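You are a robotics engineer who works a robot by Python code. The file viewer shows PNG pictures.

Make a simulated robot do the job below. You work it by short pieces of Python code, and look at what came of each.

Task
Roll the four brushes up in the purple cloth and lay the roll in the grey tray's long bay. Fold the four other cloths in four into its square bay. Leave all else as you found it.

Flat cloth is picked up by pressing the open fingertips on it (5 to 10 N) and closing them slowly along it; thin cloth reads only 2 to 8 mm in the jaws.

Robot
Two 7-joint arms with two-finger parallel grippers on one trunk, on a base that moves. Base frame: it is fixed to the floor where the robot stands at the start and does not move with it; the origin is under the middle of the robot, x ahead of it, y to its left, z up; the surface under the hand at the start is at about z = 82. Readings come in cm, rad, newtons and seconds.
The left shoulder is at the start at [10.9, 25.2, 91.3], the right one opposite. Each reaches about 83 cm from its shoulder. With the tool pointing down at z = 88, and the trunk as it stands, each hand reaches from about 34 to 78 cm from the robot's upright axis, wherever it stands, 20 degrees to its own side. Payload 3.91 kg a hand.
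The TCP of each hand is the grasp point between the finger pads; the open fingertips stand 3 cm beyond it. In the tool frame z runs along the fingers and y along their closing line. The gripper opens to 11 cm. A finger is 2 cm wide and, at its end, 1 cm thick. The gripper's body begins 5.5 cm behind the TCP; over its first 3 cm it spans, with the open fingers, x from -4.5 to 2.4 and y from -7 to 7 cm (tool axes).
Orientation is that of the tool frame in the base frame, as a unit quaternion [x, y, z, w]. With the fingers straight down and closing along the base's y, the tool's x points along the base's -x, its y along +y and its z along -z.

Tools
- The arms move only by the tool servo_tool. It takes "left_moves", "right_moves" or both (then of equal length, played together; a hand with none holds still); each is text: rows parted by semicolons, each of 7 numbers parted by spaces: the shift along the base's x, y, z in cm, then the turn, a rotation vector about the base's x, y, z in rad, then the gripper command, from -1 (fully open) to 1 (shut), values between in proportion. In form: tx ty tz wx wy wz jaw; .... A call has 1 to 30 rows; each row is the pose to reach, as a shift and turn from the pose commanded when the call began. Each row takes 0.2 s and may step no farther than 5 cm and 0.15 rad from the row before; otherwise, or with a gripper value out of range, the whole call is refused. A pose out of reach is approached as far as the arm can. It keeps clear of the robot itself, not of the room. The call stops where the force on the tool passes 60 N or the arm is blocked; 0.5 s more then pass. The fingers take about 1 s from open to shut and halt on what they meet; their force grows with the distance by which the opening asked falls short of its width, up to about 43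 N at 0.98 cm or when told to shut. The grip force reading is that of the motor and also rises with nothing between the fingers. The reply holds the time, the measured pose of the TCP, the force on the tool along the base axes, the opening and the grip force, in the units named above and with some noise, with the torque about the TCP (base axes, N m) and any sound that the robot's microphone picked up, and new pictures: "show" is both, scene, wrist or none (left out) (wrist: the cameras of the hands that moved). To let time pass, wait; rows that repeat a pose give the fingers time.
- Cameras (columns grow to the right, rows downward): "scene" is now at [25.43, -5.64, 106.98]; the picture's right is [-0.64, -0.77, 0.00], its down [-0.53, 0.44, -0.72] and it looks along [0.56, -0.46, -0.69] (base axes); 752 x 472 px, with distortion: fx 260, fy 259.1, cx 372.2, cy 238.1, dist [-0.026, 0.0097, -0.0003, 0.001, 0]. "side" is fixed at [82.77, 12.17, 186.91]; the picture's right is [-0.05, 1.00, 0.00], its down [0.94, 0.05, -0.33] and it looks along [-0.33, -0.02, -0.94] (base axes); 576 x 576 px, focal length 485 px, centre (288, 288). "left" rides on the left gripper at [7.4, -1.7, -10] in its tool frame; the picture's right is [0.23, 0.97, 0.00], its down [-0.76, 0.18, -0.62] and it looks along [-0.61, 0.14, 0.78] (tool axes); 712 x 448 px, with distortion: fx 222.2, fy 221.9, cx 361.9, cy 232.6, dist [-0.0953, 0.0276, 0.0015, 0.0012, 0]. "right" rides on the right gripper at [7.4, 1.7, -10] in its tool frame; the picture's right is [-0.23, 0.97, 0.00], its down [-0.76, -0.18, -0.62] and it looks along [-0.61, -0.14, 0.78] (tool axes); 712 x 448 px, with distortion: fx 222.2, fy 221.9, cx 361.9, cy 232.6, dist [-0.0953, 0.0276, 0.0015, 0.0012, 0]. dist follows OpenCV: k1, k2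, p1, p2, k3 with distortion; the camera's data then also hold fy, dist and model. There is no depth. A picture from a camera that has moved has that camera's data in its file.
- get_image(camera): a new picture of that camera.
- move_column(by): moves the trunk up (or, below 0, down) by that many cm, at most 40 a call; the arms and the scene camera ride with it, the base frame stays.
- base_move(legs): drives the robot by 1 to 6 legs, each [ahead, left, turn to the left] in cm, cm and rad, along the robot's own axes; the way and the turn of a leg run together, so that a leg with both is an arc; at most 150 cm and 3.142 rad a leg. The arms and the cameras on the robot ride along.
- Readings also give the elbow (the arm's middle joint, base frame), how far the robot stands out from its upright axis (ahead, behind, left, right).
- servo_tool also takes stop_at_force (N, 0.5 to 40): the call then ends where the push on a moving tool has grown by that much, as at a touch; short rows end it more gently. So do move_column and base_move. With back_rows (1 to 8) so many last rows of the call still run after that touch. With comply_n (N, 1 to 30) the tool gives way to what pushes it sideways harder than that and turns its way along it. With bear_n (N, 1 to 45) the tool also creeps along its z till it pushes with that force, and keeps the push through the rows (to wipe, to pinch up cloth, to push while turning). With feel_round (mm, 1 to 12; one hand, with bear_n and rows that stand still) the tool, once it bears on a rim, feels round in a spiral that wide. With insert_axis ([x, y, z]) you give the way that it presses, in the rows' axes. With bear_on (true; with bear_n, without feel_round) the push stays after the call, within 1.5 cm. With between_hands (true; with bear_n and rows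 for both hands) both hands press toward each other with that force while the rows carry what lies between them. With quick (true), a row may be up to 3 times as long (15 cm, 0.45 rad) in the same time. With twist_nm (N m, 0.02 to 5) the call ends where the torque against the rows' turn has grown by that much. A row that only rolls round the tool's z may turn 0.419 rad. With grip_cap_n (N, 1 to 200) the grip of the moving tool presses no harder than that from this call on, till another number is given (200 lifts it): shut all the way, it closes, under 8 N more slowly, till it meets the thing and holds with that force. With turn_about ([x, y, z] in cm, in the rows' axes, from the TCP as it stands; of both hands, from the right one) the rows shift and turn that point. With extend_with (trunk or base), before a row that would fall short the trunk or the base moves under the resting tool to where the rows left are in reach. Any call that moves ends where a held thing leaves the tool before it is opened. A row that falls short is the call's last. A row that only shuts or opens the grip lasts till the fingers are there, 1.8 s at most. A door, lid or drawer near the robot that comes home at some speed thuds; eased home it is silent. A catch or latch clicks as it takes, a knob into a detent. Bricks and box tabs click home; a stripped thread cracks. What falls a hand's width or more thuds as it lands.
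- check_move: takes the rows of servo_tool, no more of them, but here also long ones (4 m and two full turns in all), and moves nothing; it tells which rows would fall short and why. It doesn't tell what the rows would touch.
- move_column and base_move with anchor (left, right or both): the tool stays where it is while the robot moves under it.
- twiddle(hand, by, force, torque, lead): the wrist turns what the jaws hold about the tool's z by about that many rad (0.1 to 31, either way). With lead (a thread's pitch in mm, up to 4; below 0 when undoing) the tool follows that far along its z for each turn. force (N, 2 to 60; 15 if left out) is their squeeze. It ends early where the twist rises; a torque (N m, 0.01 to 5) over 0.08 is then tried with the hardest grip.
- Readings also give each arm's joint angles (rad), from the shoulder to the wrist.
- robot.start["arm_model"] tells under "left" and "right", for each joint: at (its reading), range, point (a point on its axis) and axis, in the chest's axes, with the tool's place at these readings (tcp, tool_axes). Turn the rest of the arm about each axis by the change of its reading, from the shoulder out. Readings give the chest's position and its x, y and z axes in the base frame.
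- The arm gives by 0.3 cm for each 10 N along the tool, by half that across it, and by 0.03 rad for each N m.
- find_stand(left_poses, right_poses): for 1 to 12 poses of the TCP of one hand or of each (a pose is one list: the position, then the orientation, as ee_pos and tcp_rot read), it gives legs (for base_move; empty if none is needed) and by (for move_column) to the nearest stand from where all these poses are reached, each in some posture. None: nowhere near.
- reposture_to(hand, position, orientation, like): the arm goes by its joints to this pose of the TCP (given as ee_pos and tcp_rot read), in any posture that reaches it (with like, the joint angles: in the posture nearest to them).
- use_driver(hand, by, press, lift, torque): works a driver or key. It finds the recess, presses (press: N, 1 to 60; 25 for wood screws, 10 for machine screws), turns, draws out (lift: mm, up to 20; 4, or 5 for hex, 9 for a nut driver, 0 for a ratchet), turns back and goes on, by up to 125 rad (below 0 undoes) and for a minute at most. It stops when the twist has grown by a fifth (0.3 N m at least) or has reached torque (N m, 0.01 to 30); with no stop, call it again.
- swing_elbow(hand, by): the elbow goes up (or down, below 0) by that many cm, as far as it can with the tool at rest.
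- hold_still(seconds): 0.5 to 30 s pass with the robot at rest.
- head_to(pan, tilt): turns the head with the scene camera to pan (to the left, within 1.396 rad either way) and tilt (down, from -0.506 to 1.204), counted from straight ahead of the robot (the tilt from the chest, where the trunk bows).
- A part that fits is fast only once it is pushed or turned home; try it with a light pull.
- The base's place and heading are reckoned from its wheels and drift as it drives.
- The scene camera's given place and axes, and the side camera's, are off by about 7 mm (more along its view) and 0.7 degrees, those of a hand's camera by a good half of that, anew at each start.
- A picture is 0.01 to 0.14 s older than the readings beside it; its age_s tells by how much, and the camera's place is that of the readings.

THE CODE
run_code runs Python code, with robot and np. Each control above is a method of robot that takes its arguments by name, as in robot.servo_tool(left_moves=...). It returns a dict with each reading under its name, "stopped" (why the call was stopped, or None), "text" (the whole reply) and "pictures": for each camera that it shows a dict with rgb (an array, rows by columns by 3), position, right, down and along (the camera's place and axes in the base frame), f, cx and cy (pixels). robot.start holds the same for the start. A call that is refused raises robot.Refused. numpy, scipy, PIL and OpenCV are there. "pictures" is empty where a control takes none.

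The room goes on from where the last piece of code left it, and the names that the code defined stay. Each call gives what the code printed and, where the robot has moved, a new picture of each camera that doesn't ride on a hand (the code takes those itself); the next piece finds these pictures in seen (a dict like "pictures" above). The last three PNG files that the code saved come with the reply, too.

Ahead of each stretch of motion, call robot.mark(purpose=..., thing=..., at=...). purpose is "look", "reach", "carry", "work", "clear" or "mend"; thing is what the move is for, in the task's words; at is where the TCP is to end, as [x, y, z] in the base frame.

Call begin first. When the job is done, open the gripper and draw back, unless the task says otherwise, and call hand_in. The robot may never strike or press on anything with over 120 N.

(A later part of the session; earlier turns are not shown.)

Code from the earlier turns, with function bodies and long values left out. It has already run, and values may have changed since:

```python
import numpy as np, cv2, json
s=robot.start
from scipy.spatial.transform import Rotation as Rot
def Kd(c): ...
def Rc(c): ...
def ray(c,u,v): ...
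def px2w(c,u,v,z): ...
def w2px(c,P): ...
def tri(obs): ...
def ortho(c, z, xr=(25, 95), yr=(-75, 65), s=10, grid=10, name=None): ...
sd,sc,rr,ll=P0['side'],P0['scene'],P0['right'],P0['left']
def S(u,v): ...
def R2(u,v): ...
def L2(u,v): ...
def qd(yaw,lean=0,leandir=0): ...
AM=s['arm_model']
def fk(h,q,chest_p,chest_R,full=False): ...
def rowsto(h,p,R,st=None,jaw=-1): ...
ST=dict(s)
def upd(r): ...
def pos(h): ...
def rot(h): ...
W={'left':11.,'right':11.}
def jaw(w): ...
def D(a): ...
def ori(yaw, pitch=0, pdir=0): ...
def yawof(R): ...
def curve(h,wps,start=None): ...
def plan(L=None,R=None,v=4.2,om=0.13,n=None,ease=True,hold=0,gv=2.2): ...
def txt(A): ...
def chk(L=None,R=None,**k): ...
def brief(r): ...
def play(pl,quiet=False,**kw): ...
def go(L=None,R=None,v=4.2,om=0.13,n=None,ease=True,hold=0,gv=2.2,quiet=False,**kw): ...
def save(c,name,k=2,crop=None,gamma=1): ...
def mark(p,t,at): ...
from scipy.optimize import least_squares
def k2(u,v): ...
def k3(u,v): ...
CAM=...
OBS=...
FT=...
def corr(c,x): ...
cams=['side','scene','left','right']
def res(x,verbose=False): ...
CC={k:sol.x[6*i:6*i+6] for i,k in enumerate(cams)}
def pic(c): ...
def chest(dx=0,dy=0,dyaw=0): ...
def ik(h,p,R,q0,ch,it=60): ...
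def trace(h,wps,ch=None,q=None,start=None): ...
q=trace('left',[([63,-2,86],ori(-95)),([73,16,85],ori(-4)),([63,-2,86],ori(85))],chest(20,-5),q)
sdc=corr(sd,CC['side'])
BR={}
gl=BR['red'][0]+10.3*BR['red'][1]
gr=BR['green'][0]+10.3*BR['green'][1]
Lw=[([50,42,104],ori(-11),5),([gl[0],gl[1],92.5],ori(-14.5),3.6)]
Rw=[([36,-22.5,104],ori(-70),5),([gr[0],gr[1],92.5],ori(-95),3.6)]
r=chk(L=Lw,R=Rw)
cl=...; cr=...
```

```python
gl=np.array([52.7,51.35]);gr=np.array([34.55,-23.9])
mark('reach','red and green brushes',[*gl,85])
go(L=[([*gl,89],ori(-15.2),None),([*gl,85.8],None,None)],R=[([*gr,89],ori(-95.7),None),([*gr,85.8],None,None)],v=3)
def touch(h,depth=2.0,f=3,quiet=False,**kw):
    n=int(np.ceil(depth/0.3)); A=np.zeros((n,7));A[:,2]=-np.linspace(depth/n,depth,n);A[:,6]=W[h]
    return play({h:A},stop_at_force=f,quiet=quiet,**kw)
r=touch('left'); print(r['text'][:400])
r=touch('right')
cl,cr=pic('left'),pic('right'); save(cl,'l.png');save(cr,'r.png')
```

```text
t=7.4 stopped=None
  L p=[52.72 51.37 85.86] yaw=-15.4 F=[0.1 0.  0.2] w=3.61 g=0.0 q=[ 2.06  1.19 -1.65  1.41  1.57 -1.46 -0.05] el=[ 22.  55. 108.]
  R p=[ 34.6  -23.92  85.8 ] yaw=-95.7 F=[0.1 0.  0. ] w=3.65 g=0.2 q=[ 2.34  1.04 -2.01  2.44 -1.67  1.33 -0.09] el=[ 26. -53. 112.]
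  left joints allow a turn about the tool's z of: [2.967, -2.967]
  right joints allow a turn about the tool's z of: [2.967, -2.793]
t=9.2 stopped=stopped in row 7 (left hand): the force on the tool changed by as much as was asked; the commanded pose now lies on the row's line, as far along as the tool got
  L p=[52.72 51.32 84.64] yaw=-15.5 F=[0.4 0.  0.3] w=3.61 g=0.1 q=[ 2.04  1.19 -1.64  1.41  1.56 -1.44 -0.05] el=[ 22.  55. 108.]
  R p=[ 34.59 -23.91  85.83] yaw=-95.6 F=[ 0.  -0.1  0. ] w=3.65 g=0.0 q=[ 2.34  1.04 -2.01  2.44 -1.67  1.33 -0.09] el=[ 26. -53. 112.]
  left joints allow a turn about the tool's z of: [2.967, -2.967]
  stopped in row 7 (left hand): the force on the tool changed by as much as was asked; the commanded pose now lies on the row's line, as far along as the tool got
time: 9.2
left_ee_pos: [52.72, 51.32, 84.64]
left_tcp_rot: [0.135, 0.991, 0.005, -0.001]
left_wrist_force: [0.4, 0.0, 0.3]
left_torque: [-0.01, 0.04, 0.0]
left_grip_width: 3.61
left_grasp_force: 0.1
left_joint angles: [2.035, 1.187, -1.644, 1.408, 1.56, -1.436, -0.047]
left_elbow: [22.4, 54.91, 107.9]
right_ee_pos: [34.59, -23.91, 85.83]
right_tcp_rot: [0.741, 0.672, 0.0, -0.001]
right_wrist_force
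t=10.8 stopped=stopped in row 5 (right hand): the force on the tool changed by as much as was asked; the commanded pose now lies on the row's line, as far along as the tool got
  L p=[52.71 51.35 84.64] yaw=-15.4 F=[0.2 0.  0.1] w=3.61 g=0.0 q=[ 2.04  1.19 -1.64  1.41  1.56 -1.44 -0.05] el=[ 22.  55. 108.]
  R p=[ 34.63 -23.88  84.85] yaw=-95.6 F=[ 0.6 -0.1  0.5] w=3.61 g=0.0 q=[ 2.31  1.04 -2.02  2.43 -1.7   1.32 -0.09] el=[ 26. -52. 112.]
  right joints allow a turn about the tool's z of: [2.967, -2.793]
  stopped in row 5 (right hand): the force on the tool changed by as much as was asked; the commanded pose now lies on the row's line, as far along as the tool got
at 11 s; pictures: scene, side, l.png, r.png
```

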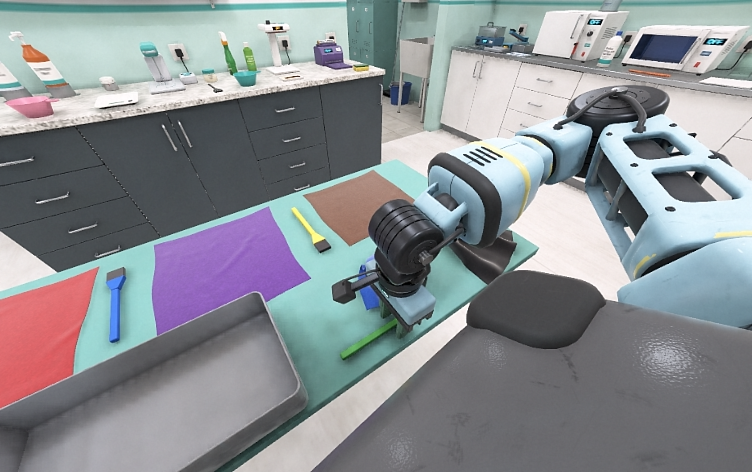

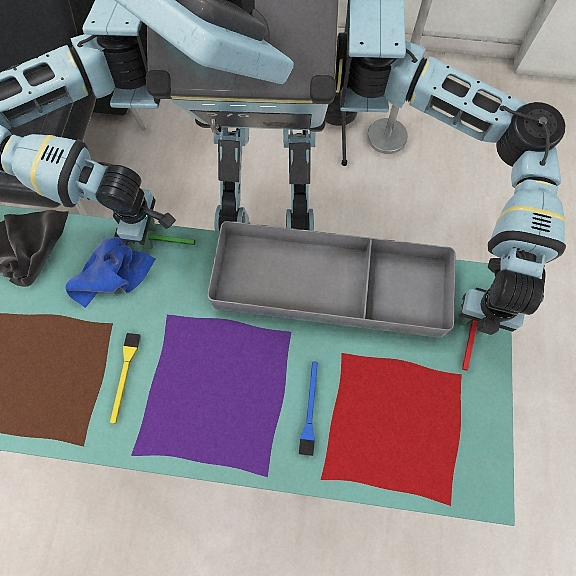

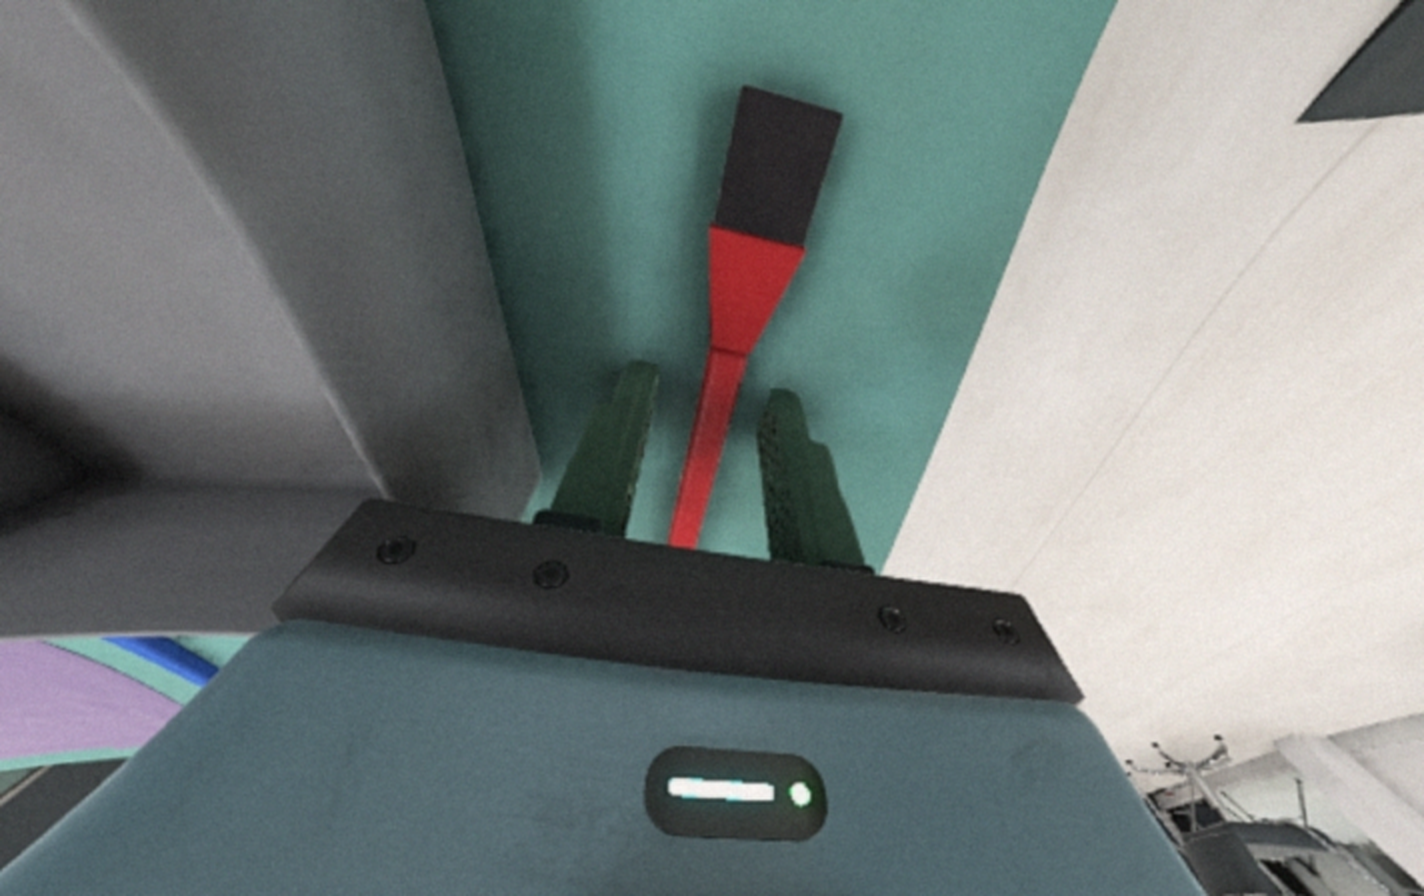

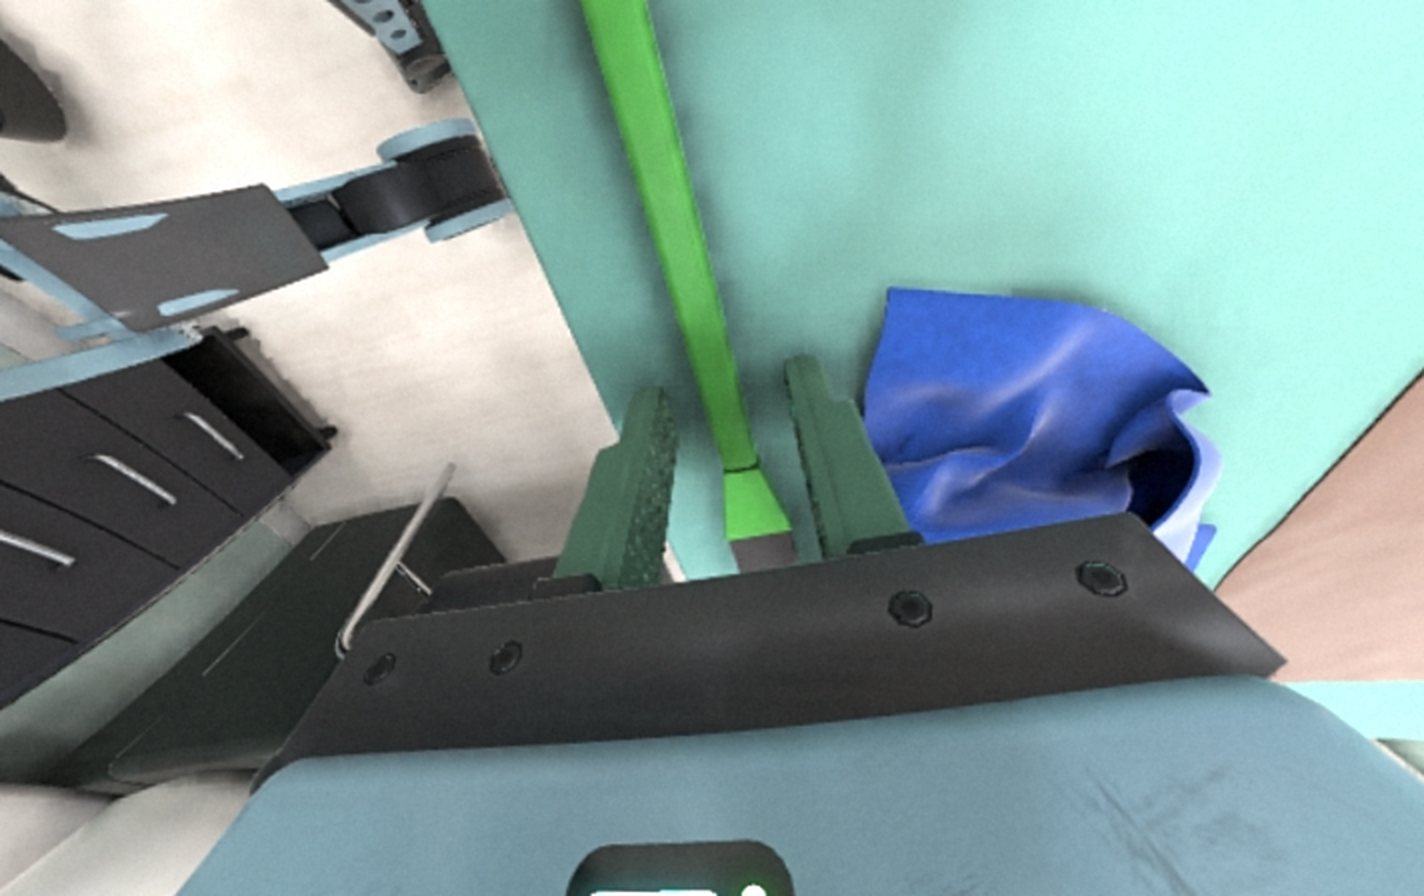

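```python
ZL,ZR=84.64,84.83
mark('reach','red and green brushes',pos('left'))
go(L=[(pos('left')+[0,0,.15],None,0)],R=[(pos('right')+[0,0,.15],None,0)],n=3,ease=False,hold=3,grip_cap_n=25)
Lw=[(pos('left')+[0,0,8],None,0),([51,42,99],ori(-35),0),([44,14,99],ori(-95.5),0)]
Rw=[(pos('right')+[0,0,6],None,0),([37,-22,95],None,0),([42,-14,98],ori(-95.5),0)]
r=chk(L=Lw,R=Rw)
if 'every row' in r['text'] and min(ST['left_grip_width'],ST['right_grip_width'])>.7:
    mark('carry','red and green brushes',Lw[-1][0]); go(L=Lw,R=Rw)
    cl,cr=pic('left'),pic('right'); save(cl,'l.png',1.5);save(cr,'r.png',1.5)
```

```text
t=13.2 stopped=None
  L p=[52.73 51.34 84.78] yaw=-15.4 F=[ 0.2 -0.1  0.1] w=1.10 g=20.9 q=[ 2.04  1.19 -1.64  1.41  1.56 -1.44 -0.05] el=[ 22.  55. 108.]
  R p=[ 34.63 -23.87  84.95] yaw=-95.6 F=[-0.1 -0.1 -0.1] w=1.10 g=25.4 q=[ 2.31  1.04 -2.02  2.43 -1.7   1.32 -0.09] el=[ 26. -52. 112.]
  left_mean force: [0.21, -0.22, 0.2]
  right_mean force: [-0.06, -0.01, -0.14]
  left joints allow a turn about the tool's z of: [2.967, -2.967]
  right joints allow a turn about the tool's z of: [2.967, -2.793]
15 rows: every row is in reach
t=16.6 stopped=None
  L p=[43.95 13.98 99.02] yaw=-95.4 F=[ 0.3 -0.1 -0.4] w=1.10 g=25.7 q=[ 2.26  0.66 -1.48  2.01  1.77 -1.69 -0.3 ] el=[ 35.  43. 114.]
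  R p=[ 41.99 -14.05  98.03] yaw=-95.6 F=[-0.2 -0.1 -0.3] w=1.10 g=24.7 q=[ 2.5   0.67 -1.78  2.09 -1.27  1.46 -0.1 ] el=[ 33. -44. 120.]
  left joints allow a turn about the tool's z of: [2.618, -3.316]
  right joints allow a turn about the tool's z of: [3.316, -2.967]
at 17 s; pictures: scene, side, l.png, r.png
```

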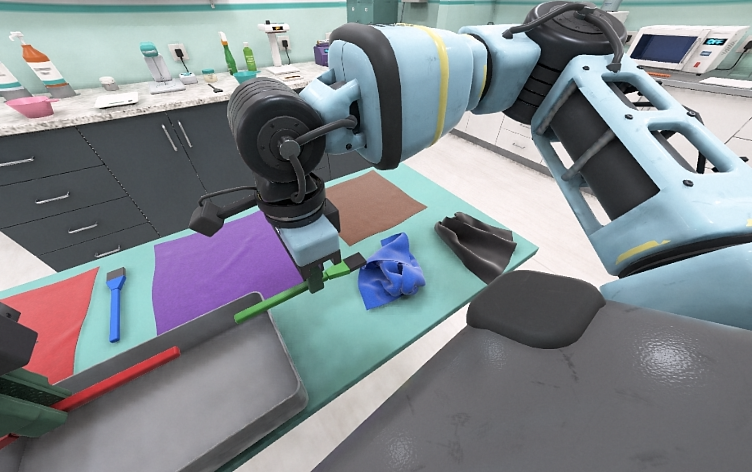

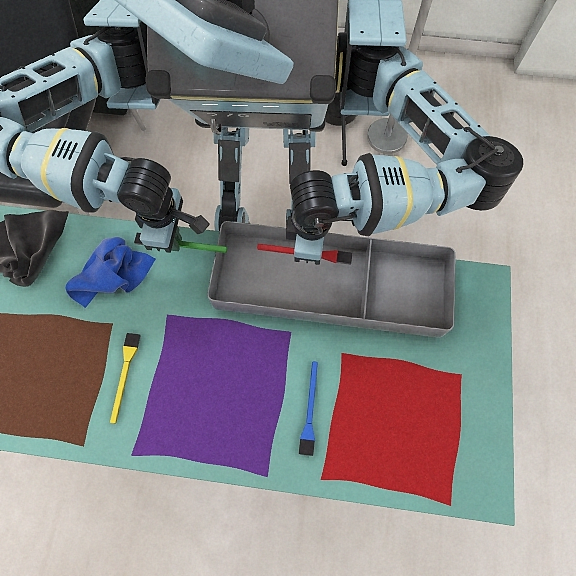

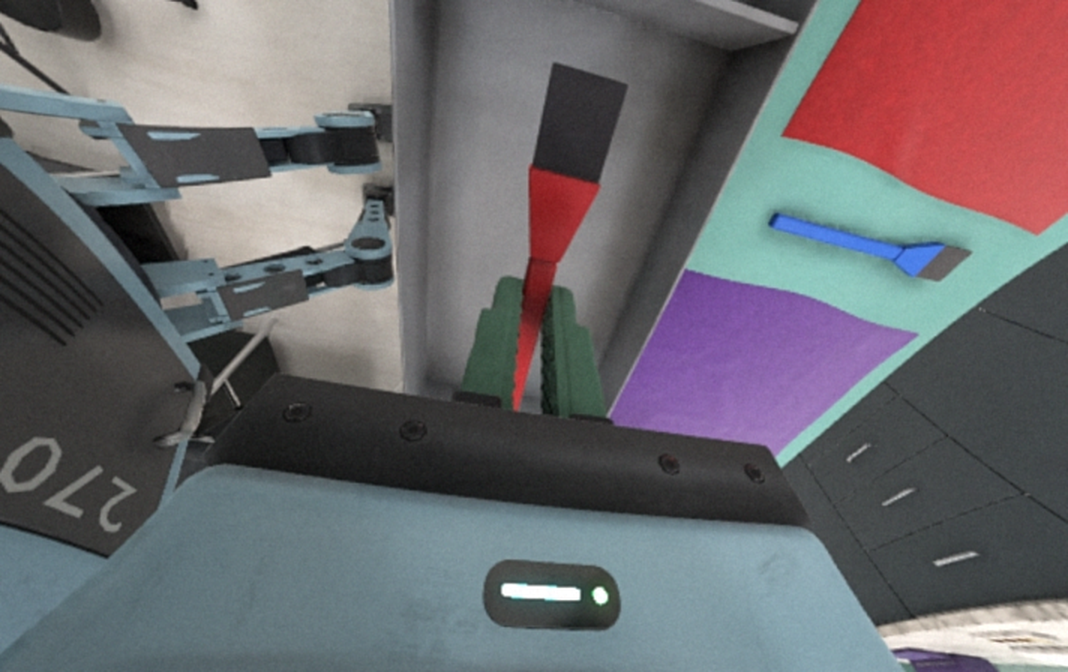

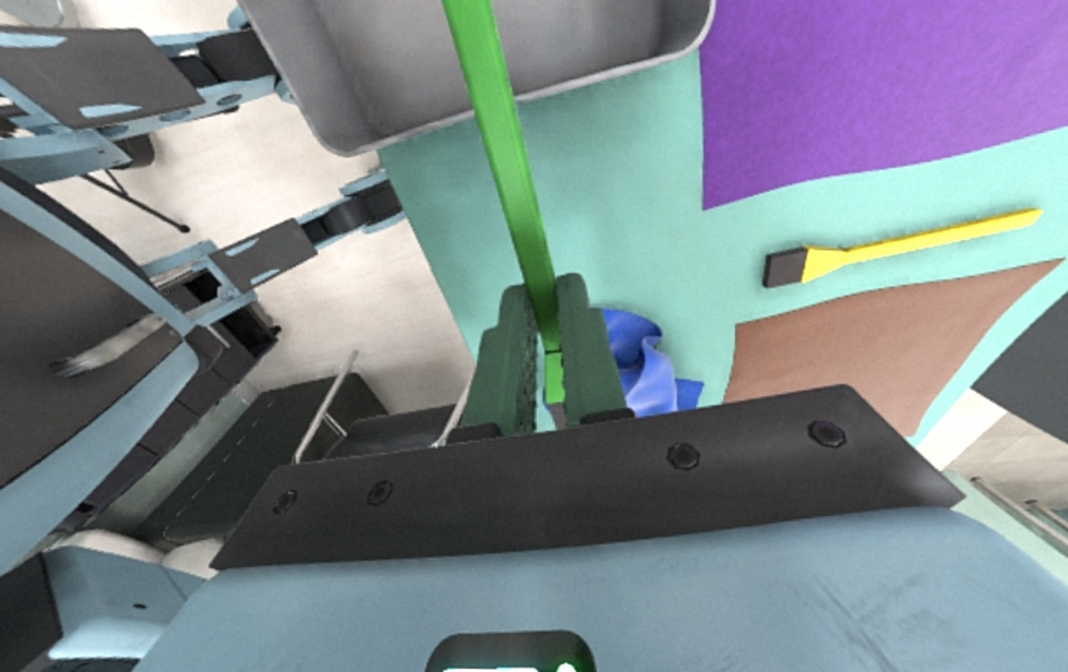

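```python
mark('carry','red and green brushes',pos('left')+[20,-5,0])
r=upd(robot.base_move(legs=[[20,-5,0]])); print(r['text'])
mark('look','purple cloth',pos('left'))
r=upd(robot.head_to(pan=0,tilt=0.8)); print(r['pictures']['scene']['position'],r['pictures']['scene']['along'])
cl,cr,cs=pic('left'),pic('right'),pic('scene'); save(cl,'l.png');save(cr,'r.png');save(cs,'s.png')
```

```text
time: 18.6
left_ee_pos: [63.92, 8.94, 98.99]
left_tcp_rot: [0.739, 0.674, 0.0, -0.002]
left_wrist_force: [0.6, 0.2, -0.2]
left_torque: [-0.02, 0.08, -0.01]
left_grip_width: 1.1
left_grasp_force: 25.9
left_joint angles: [2.257, 0.66, -1.475, 2.009, 1.768, -1.693, -0.297]
left_elbow: [54.92, 38.09, 113.8]
right_ee_pos: [61.97, -19.18, 98.01]
right_tcp_rot: [0.74, 0.672, -0.001, -0.001]
right_wrist_force: [-0.2, -0.1, -0.2]
right_torque: [0.02, -0.04, 0.01]
right_grip_width: 1.1
right_grasp_force: 24.7
right_joint angles: [2.505, 0.67, -1.778, 2.093, -1.272, 1.459, -0.099]
right_elbow: [53.1, -48.72, 119.51]
trunk travel left (down, up): [-35.5, 15.9]
robot x, y, heading: [19.75, -4.93, 0.004]
stands out: [50.0, 30.0, 50.0, 50.0]
chest position: [25.48, -5.17, 110.13]
chest axes: [[0.8624, 0.0012, -0.5063], [-0.0013, 1.0, 0.0001], [0.5063, 0.0006, 0.8624]]
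head pan, tilt: [-0.693, 0.761]
[ 41.61  -5.14 125.68] [ 0.7   0.   -0.72]
at 20 s; pictures: scene, side, l.png, r.png, s.png
```

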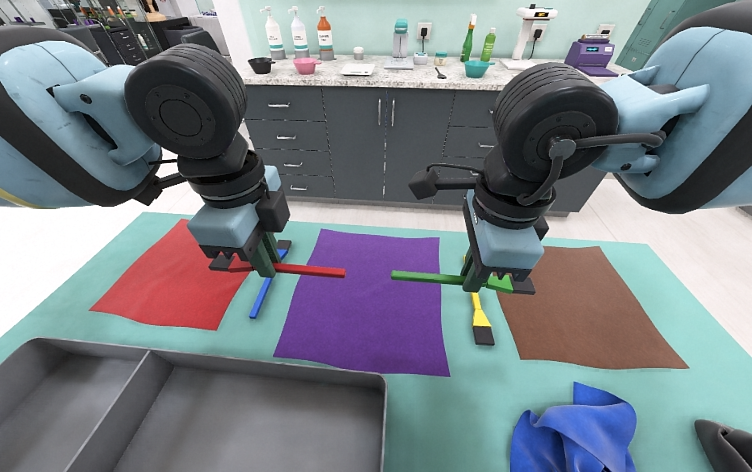

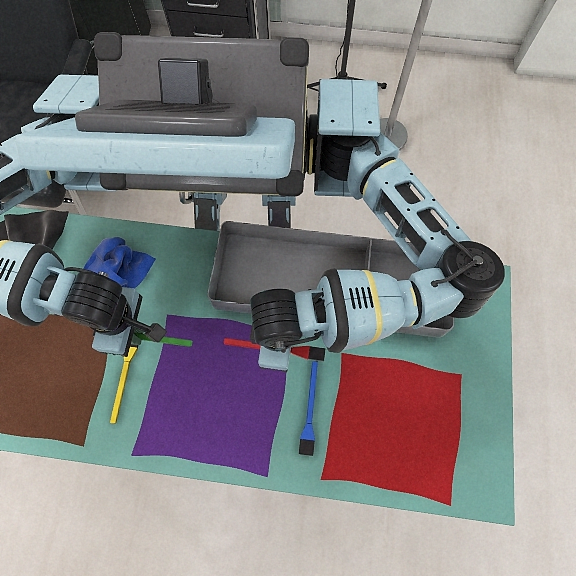

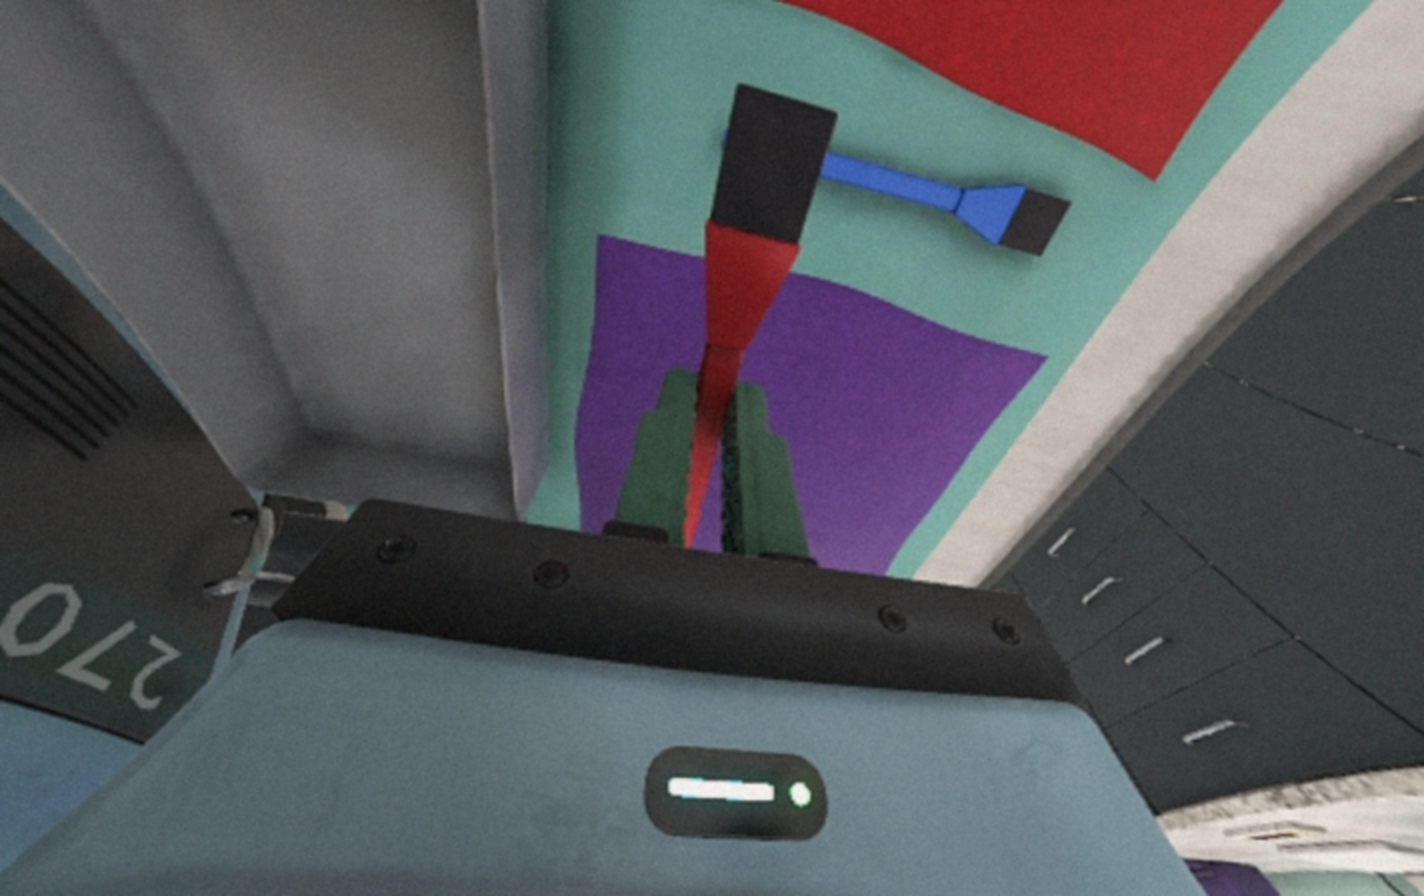

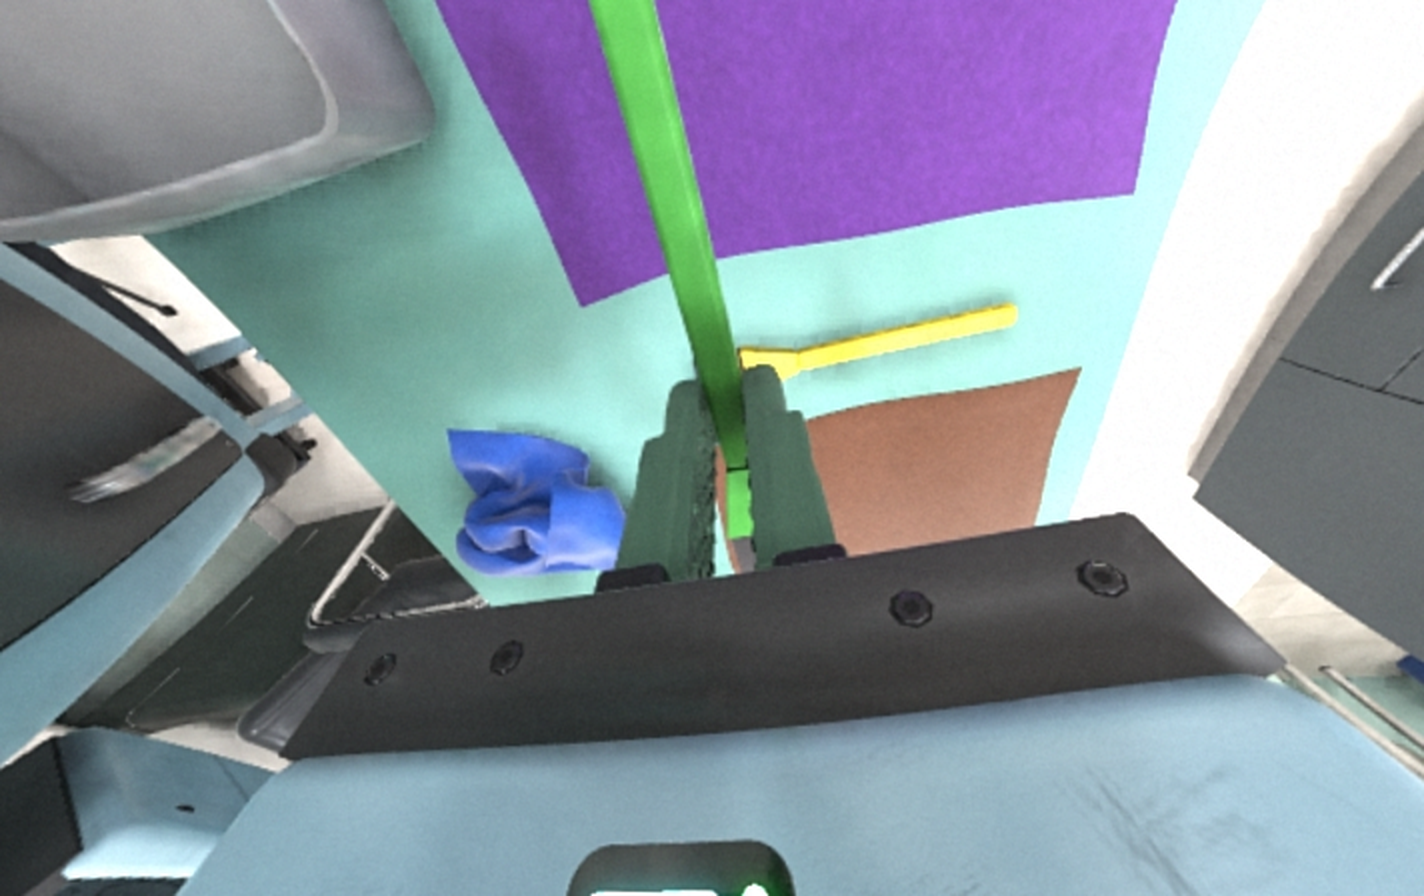

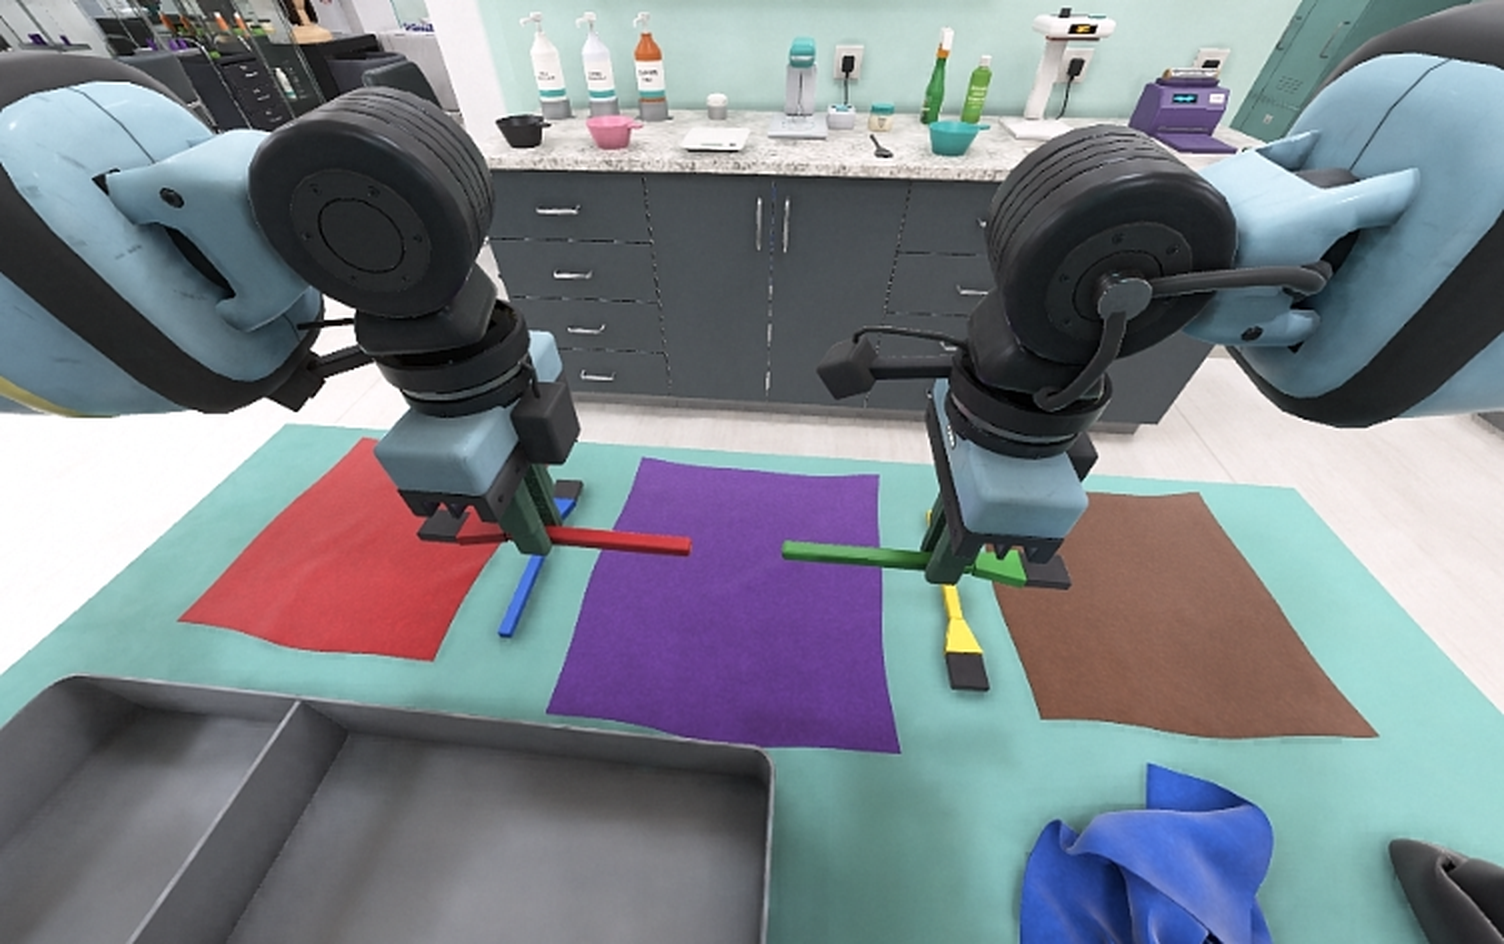

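```python
raw=lambda c: robot.get_image(camera=c)['pictures'][c]
CAM.update({'sc2':('scene',raw('scene')),'l2':('left',raw('left')),'r2':('right',raw('right'))})
add={'pNR':dict(sc2=k2(901,753),r2=k2(582,307)),'pFR':dict(sc2=k2(878,475),r2=k2(1135,193)),'pFL':dict(sc2=k2(641,457),l2=k2(1048,356)),
'pNL':dict(sd=k3(874,996),sc2=k2(546,712),l2=k2(598,235)),'bNL':dict(sc2=k2(1041,719)),'bFL':dict(r2=k2(1082,367)),'bFR':dict(sc2=k2(1199,492)),'bNR':dict(sc2=k2(1379,737)),
'rNR':dict(sc2=k2(434,661)),'rNL':dict(sc2=k2(178,621)),'rFR':dict(l2=k2(1156,182)),'blueA':dict(r2=k2(447,429)),'blueB':dict(sc2=k2(1148,763)),'tFR':dict(sc2=k2(1296,488)),'tFL':dict(sc2=k2(284,423))}
for n,o in add.items(): OBS.setdefault(n,{}).update(o)
names=list(OBS); views=[k for k in CAM if k!='sd']
X0=np.array([px2w(CAM[list(OBS[n])[0]][1],*list(OBS[n].values())[0],81.8)[:2] for n in names])
def res(x,verbose=False):
    C={k:x[6*i:6*i+6] for i,k in enumerate(cams)}; z=81.7; nv=len(views); V=dict(zip(views,x[24:24+6*nv].reshape(-1,6))); V['sd']=np.zeros(6); P=x[24+6*nv:].reshape(-1,2); o=[]
    cc={k:corr(CAM[k][1],C[CAM[k][0]]+V[k]) for k in CAM}
    for n,p in zip(names,P):
        for k,uv in OBS[n].items():
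            e=w2px(cc[k],[p[0],p[1],z+(0 if n[0]=='t' else .1)])[0]-uv
            o+=list(e/(0.5 if k=='sd' else .8))
            if verbose and abs(e).max()>1.5: print(n,k,e)
    for h,c in(('left',ll),('right',rr)):
        for p,uv in FT[h]:
            if p[0]<0: continue
            e=w2px(corr(c,C[h]),np.array(s[h+'_ee_pos'])+Rot.from_quat(s[h+'_tcp_rot']).apply(np.array(p)-[.15,0,0]))[0]-uv
            o+=list(e/1.)
            if verbose: print(h,p,e)
    for k in cams:
        f=1 if k in('side','scene') else .6
        o+=list(C[k][:3]/(np.array([.4,.4,.7])*f))+list(C[k][3:]/(0.008*f))
    for k in views:
        o+=list(V[k][:3]/.2)+list(V[k][3:]/0.004)
        if verbose: print(k,V[k][:3],np.degrees(V[k][3:]))
    return np.array(o)
sol=least_squares(res,np.r_[np.zeros(24+6*len(views)),X0.ravel()],loss='soft_l1'); res(sol.x,True)
CC={k:sol.x[6*i:6*i+6] for i,k in enumerate(cams)}
for k in CC: print(k,CC[k][:3],np.degrees(CC[k][3:]))
PT=dict(zip(names,sol.x[24+6*len(views):].reshape(-1,2)))
for n in ('pNL','pNR','pFL','pFR'):
    print(n,PT[n],{k:px2w(corr(CAM[k][1],CC[CAM[k][0]]),*uv,81.8)[:2] for k,uv in OBS[n].items() if k[-1] in'2d'})
cl,cr,cs=pic('left'),pic('right'),pic('scene')
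print('blue',px2w(cl,*k2(960,204),82.9),px2w(cl,*k2(1057,229),82.8),px2w(cl,*k2(826,165),82.9))
print('yellow',px2w(cr,*k2(799,360),82.9),px2w(cr,*k2(1017,314),82.9))
```

```text
tFR sc1 [ 2.44 -0.1 ]
left (1, -5.5, 3) [0.81 0.76]
left (1, 5.5, 3) [-0.03 -0.77]
right (1, -5.5, 3) [ 0.45 -0.32]
right (1, 5.5, 3) [-1.95  0.19]
sc0 [0.   0.02 0.07] [-0.06  0.    0.  ]
sc1 [ 0.02 -0.03 -0.01] [-0.07  0.04  0.03]
l0 [-0.03 -0.06 -0.22] [-0.1   0.   -0.14]
l1 [-0.09 -0.   -0.11] [-0.07  0.14 -0.15]
r0 [ 0.13  0.11 -0.05] [ 0.12 -0.06 -0.05]
r1 [ 0.15  0.13 -0.06] [ 0.27 -0.05 -0.03]
sc2 [ 0.07  0.08 -0.03] [0.14 0.04 0.  ]
l2 [-0.11  0.08  0.03] [0.09 0.06 0.03]
r2 [ 0.07 -0.41 -0.33] [-0.2  -0.12 -0.  ]
side [-0.25  0.1   0.72] [ 0.34  0.35 -0.47]
scene [0.62 0.33 0.4 ] [-0.05  0.36  0.13]
left [0.44 0.06 0.05] [-0.1   0.04 -0.41]
right [-0.07 -0.08  1.12] [ 0.26 -0.16 -0.12]
pNL [56.72 10.53] {'sd': array([56.69, 10.49]), 'sc2': array([56.96, 10.65]), 'l2': array([56.85, 10.69])}
pNR [ 53.91 -17.53] {'sd': array([ 53.93, -17.55]), 'sc2': array([ 54.08, -17.55]), 'r2': array([ 53.56, -18.12])}
pFL [86.76  7.14] {'sd': array([86.78,  7.12]), 'sc2': array([87.07,  7.24]), 'l2': array([86.79,  7.39])}
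pFR [ 83.87 -20.96] {'sd': array([ 83.95, -20.95]), 'sc2': array([ 84.12, -20.88]), 'r2': array([ 83.51, -21.55])}
blue [76.11 15.13 82.9 ] [82.16 14.89 82.8 ] [68.57 15.74 82.9 ]
yellow [ 64.61 -24.92  82.9 ] [ 77.22 -25.93  82.9 ]
at 20 s; pictures: none, as the robot has not moved
```

```python
OFF={'left':np.array([.1,.2,0]),'right':np.array([-.35,-.55,0])}
O=np.array([55.3,-3.5,0]); es=np.array([np.cos(D(-6)),np.sin(D(-6)),0]); et=np.array([-es[1],es[0],0]); ez=np.array([0,0,1.])
def PU(h,s_,t_,z): return O+s_*es+t_*et+z*ez+OFF[h]
YP=-96
Lw=[(PU('left',10.2,2.2,90),ori(YP),None),(PU('left',10.2,1.3,85.9),None,None)]
Rw=[([65,-24,96.5],ori(YP),None),([66,-24.5,96],None,None)]
r=chk(L=Lw,R=Rw)
if 'every row' in r['text']:
    mark('carry','red brush',PU('left',10.2,1.3,85)); go(L=Lw,R=Rw,v=3.5)
    touch('left',1.5)
    cl=pic('left'); save(cl,'l.png',1.5)
```

```text
6 rows: every row is in reach
t=21.9 stopped=None
  L p=[65.7  -3.09 85.85] yaw=-95.9 F=[0.3 0.  0.1] w=1.10 g=25.5 q=[ 2.05  0.3  -1.63  1.77  1.5  -1.51 -0.2 ] el=[ 60.  27. 107.]
  R p=[ 66.02 -24.51  95.98] yaw=-96.0 F=[-0.2  0.1 -0.4] w=1.10 g=25.1 q=[ 2.45  0.78 -1.81  2.   -1.34  1.48 -0.29] el=[ 52. -52. 117.]
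  left joints allow a turn about the tool's z of: [2.793, -3.142]
  right joints allow a turn about the tool's z of: [3.491, -2.618]
t=23.6 stopped=stopped in row 5 (left hand): the force on the tool changed by as much as was asked; the commanded pose now lies on the row's line, as far along as the tool got
  L p=[65.61 -3.1  84.82] yaw=-96.0 F=[0.3 0.2 0.7] w=1.10 g=25.2 q=[ 2.04  0.3  -1.66  1.77  1.5  -1.48 -0.2 ] el=[ 60.  27. 107.]
  R p=[ 65.99 -24.5   96.  ] yaw=-96.0 F=[ 0.1  0.1 -0.3] w=1.10 g=25.4 q=[ 2.45  0.78 -1.81  2.   -1.34  1.48 -0.29] el=[ 52. -52. 117.]
  left joints allow a turn about the tool's z of: [2.793, -3.142]
  stopped in row 5 (left hand): the force on the tool changed by as much as was asked; the commanded pose now lies on the row's line, as far along as the tool got
at 24 s; pictures: scene, side, l.png
```

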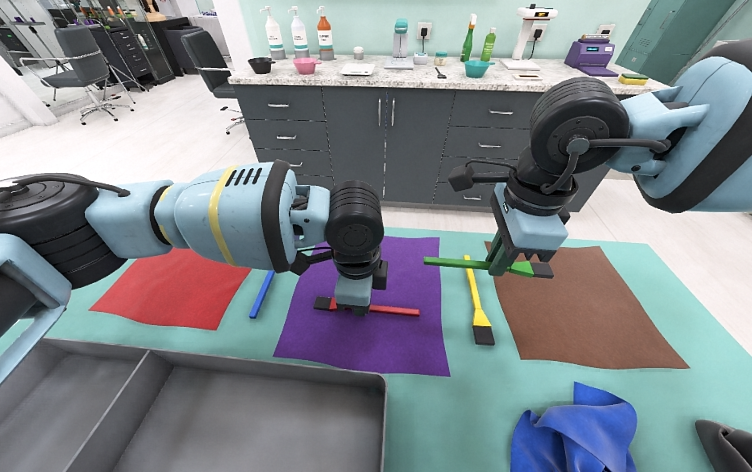

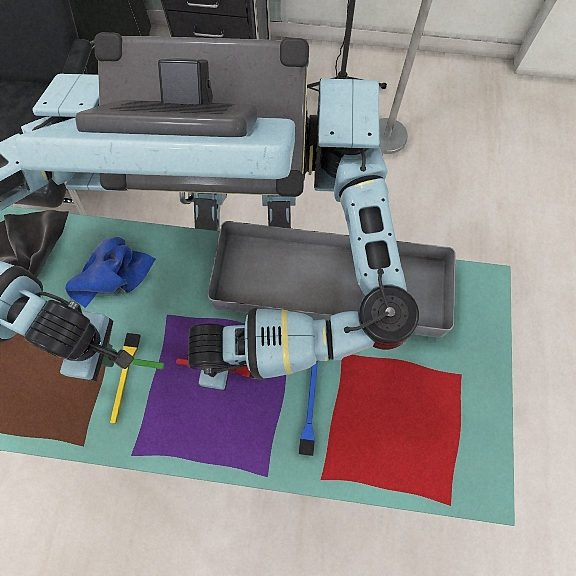

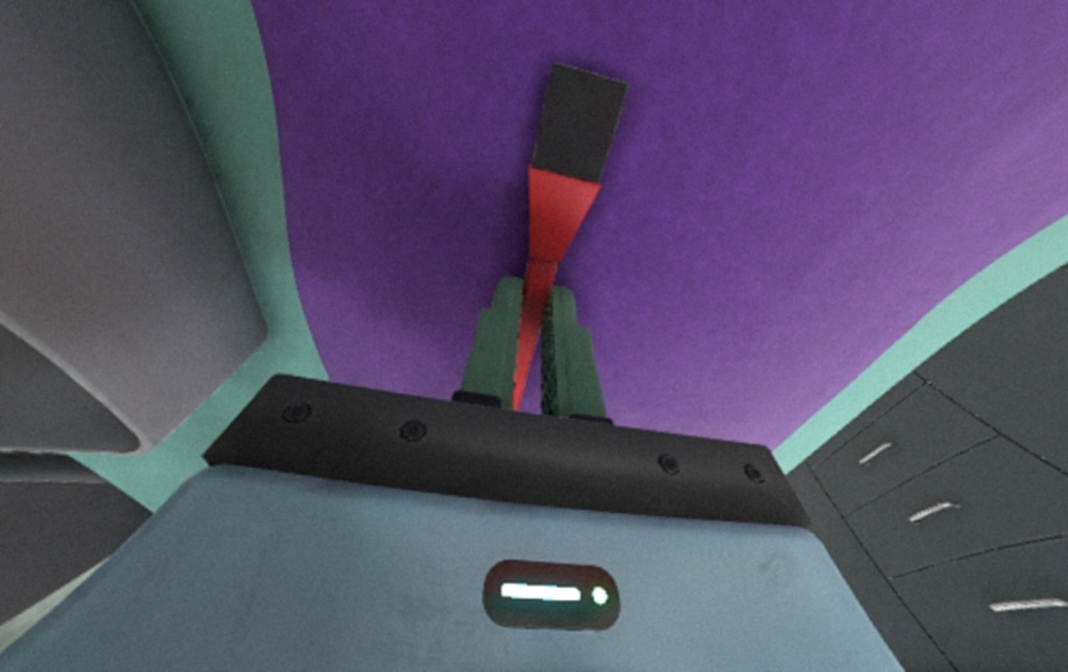

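```python
pRed=pos('left').copy()
mark('clear','red brush',pRed+[0,0,6])
go(L=[(pRed+[0,0,.15],None,2.2)],n=2,ease=False,hold=1,quiet=True)
gb=np.array([73.8,15.3])
Lw=[(pRed+[0,0,5],None,2.6),([71,10,93],ori(-45),3.6),([*gb,90.5],ori(-3.8),3.6)]
Rw=[([66.3,-23.8,96],None,None),(PU('right',12.8,-9,93),ori(YP),None),(PU('right',12.8,-0.5,89),None,None)]
r=chk(L=Lw,R=Rw)
if 'every row' in r['text']:
    mark('carry','green brush',PU('right',12.8,-.5,85)); go(L=Lw,R=Rw)
    cl,cr=pic('left'),pic('right'); save(cl,'l.png');save(cr,'r.png')
```

```text
15 rows: every row is in reach
t=27.8 stopped=None
  L p=[73.82 15.35 90.6 ] yaw=-3.7 F=[ 0.2  0.1 -0.2] w=3.65 g=0.1 q=[ 2.14  0.7  -1.61  1.7   1.59 -1.55  0.93] el=[ 54.  39. 110.]
  R p=[67.7  -5.87 88.99] yaw=-96.1 F=[-0.1 -0.1 -0.3] w=1.10 g=25.1 q=[ 2.28  0.23 -1.81  1.68 -1.42  1.35 -0.05] el=[ 60. -35. 114.]
  left joints allow a turn about the tool's z of: [3.84, -2.094]
  right joints allow a turn about the tool's z of: [3.142, -2.967]
at 28 s; pictures: scene, side, l.png, r.png
```

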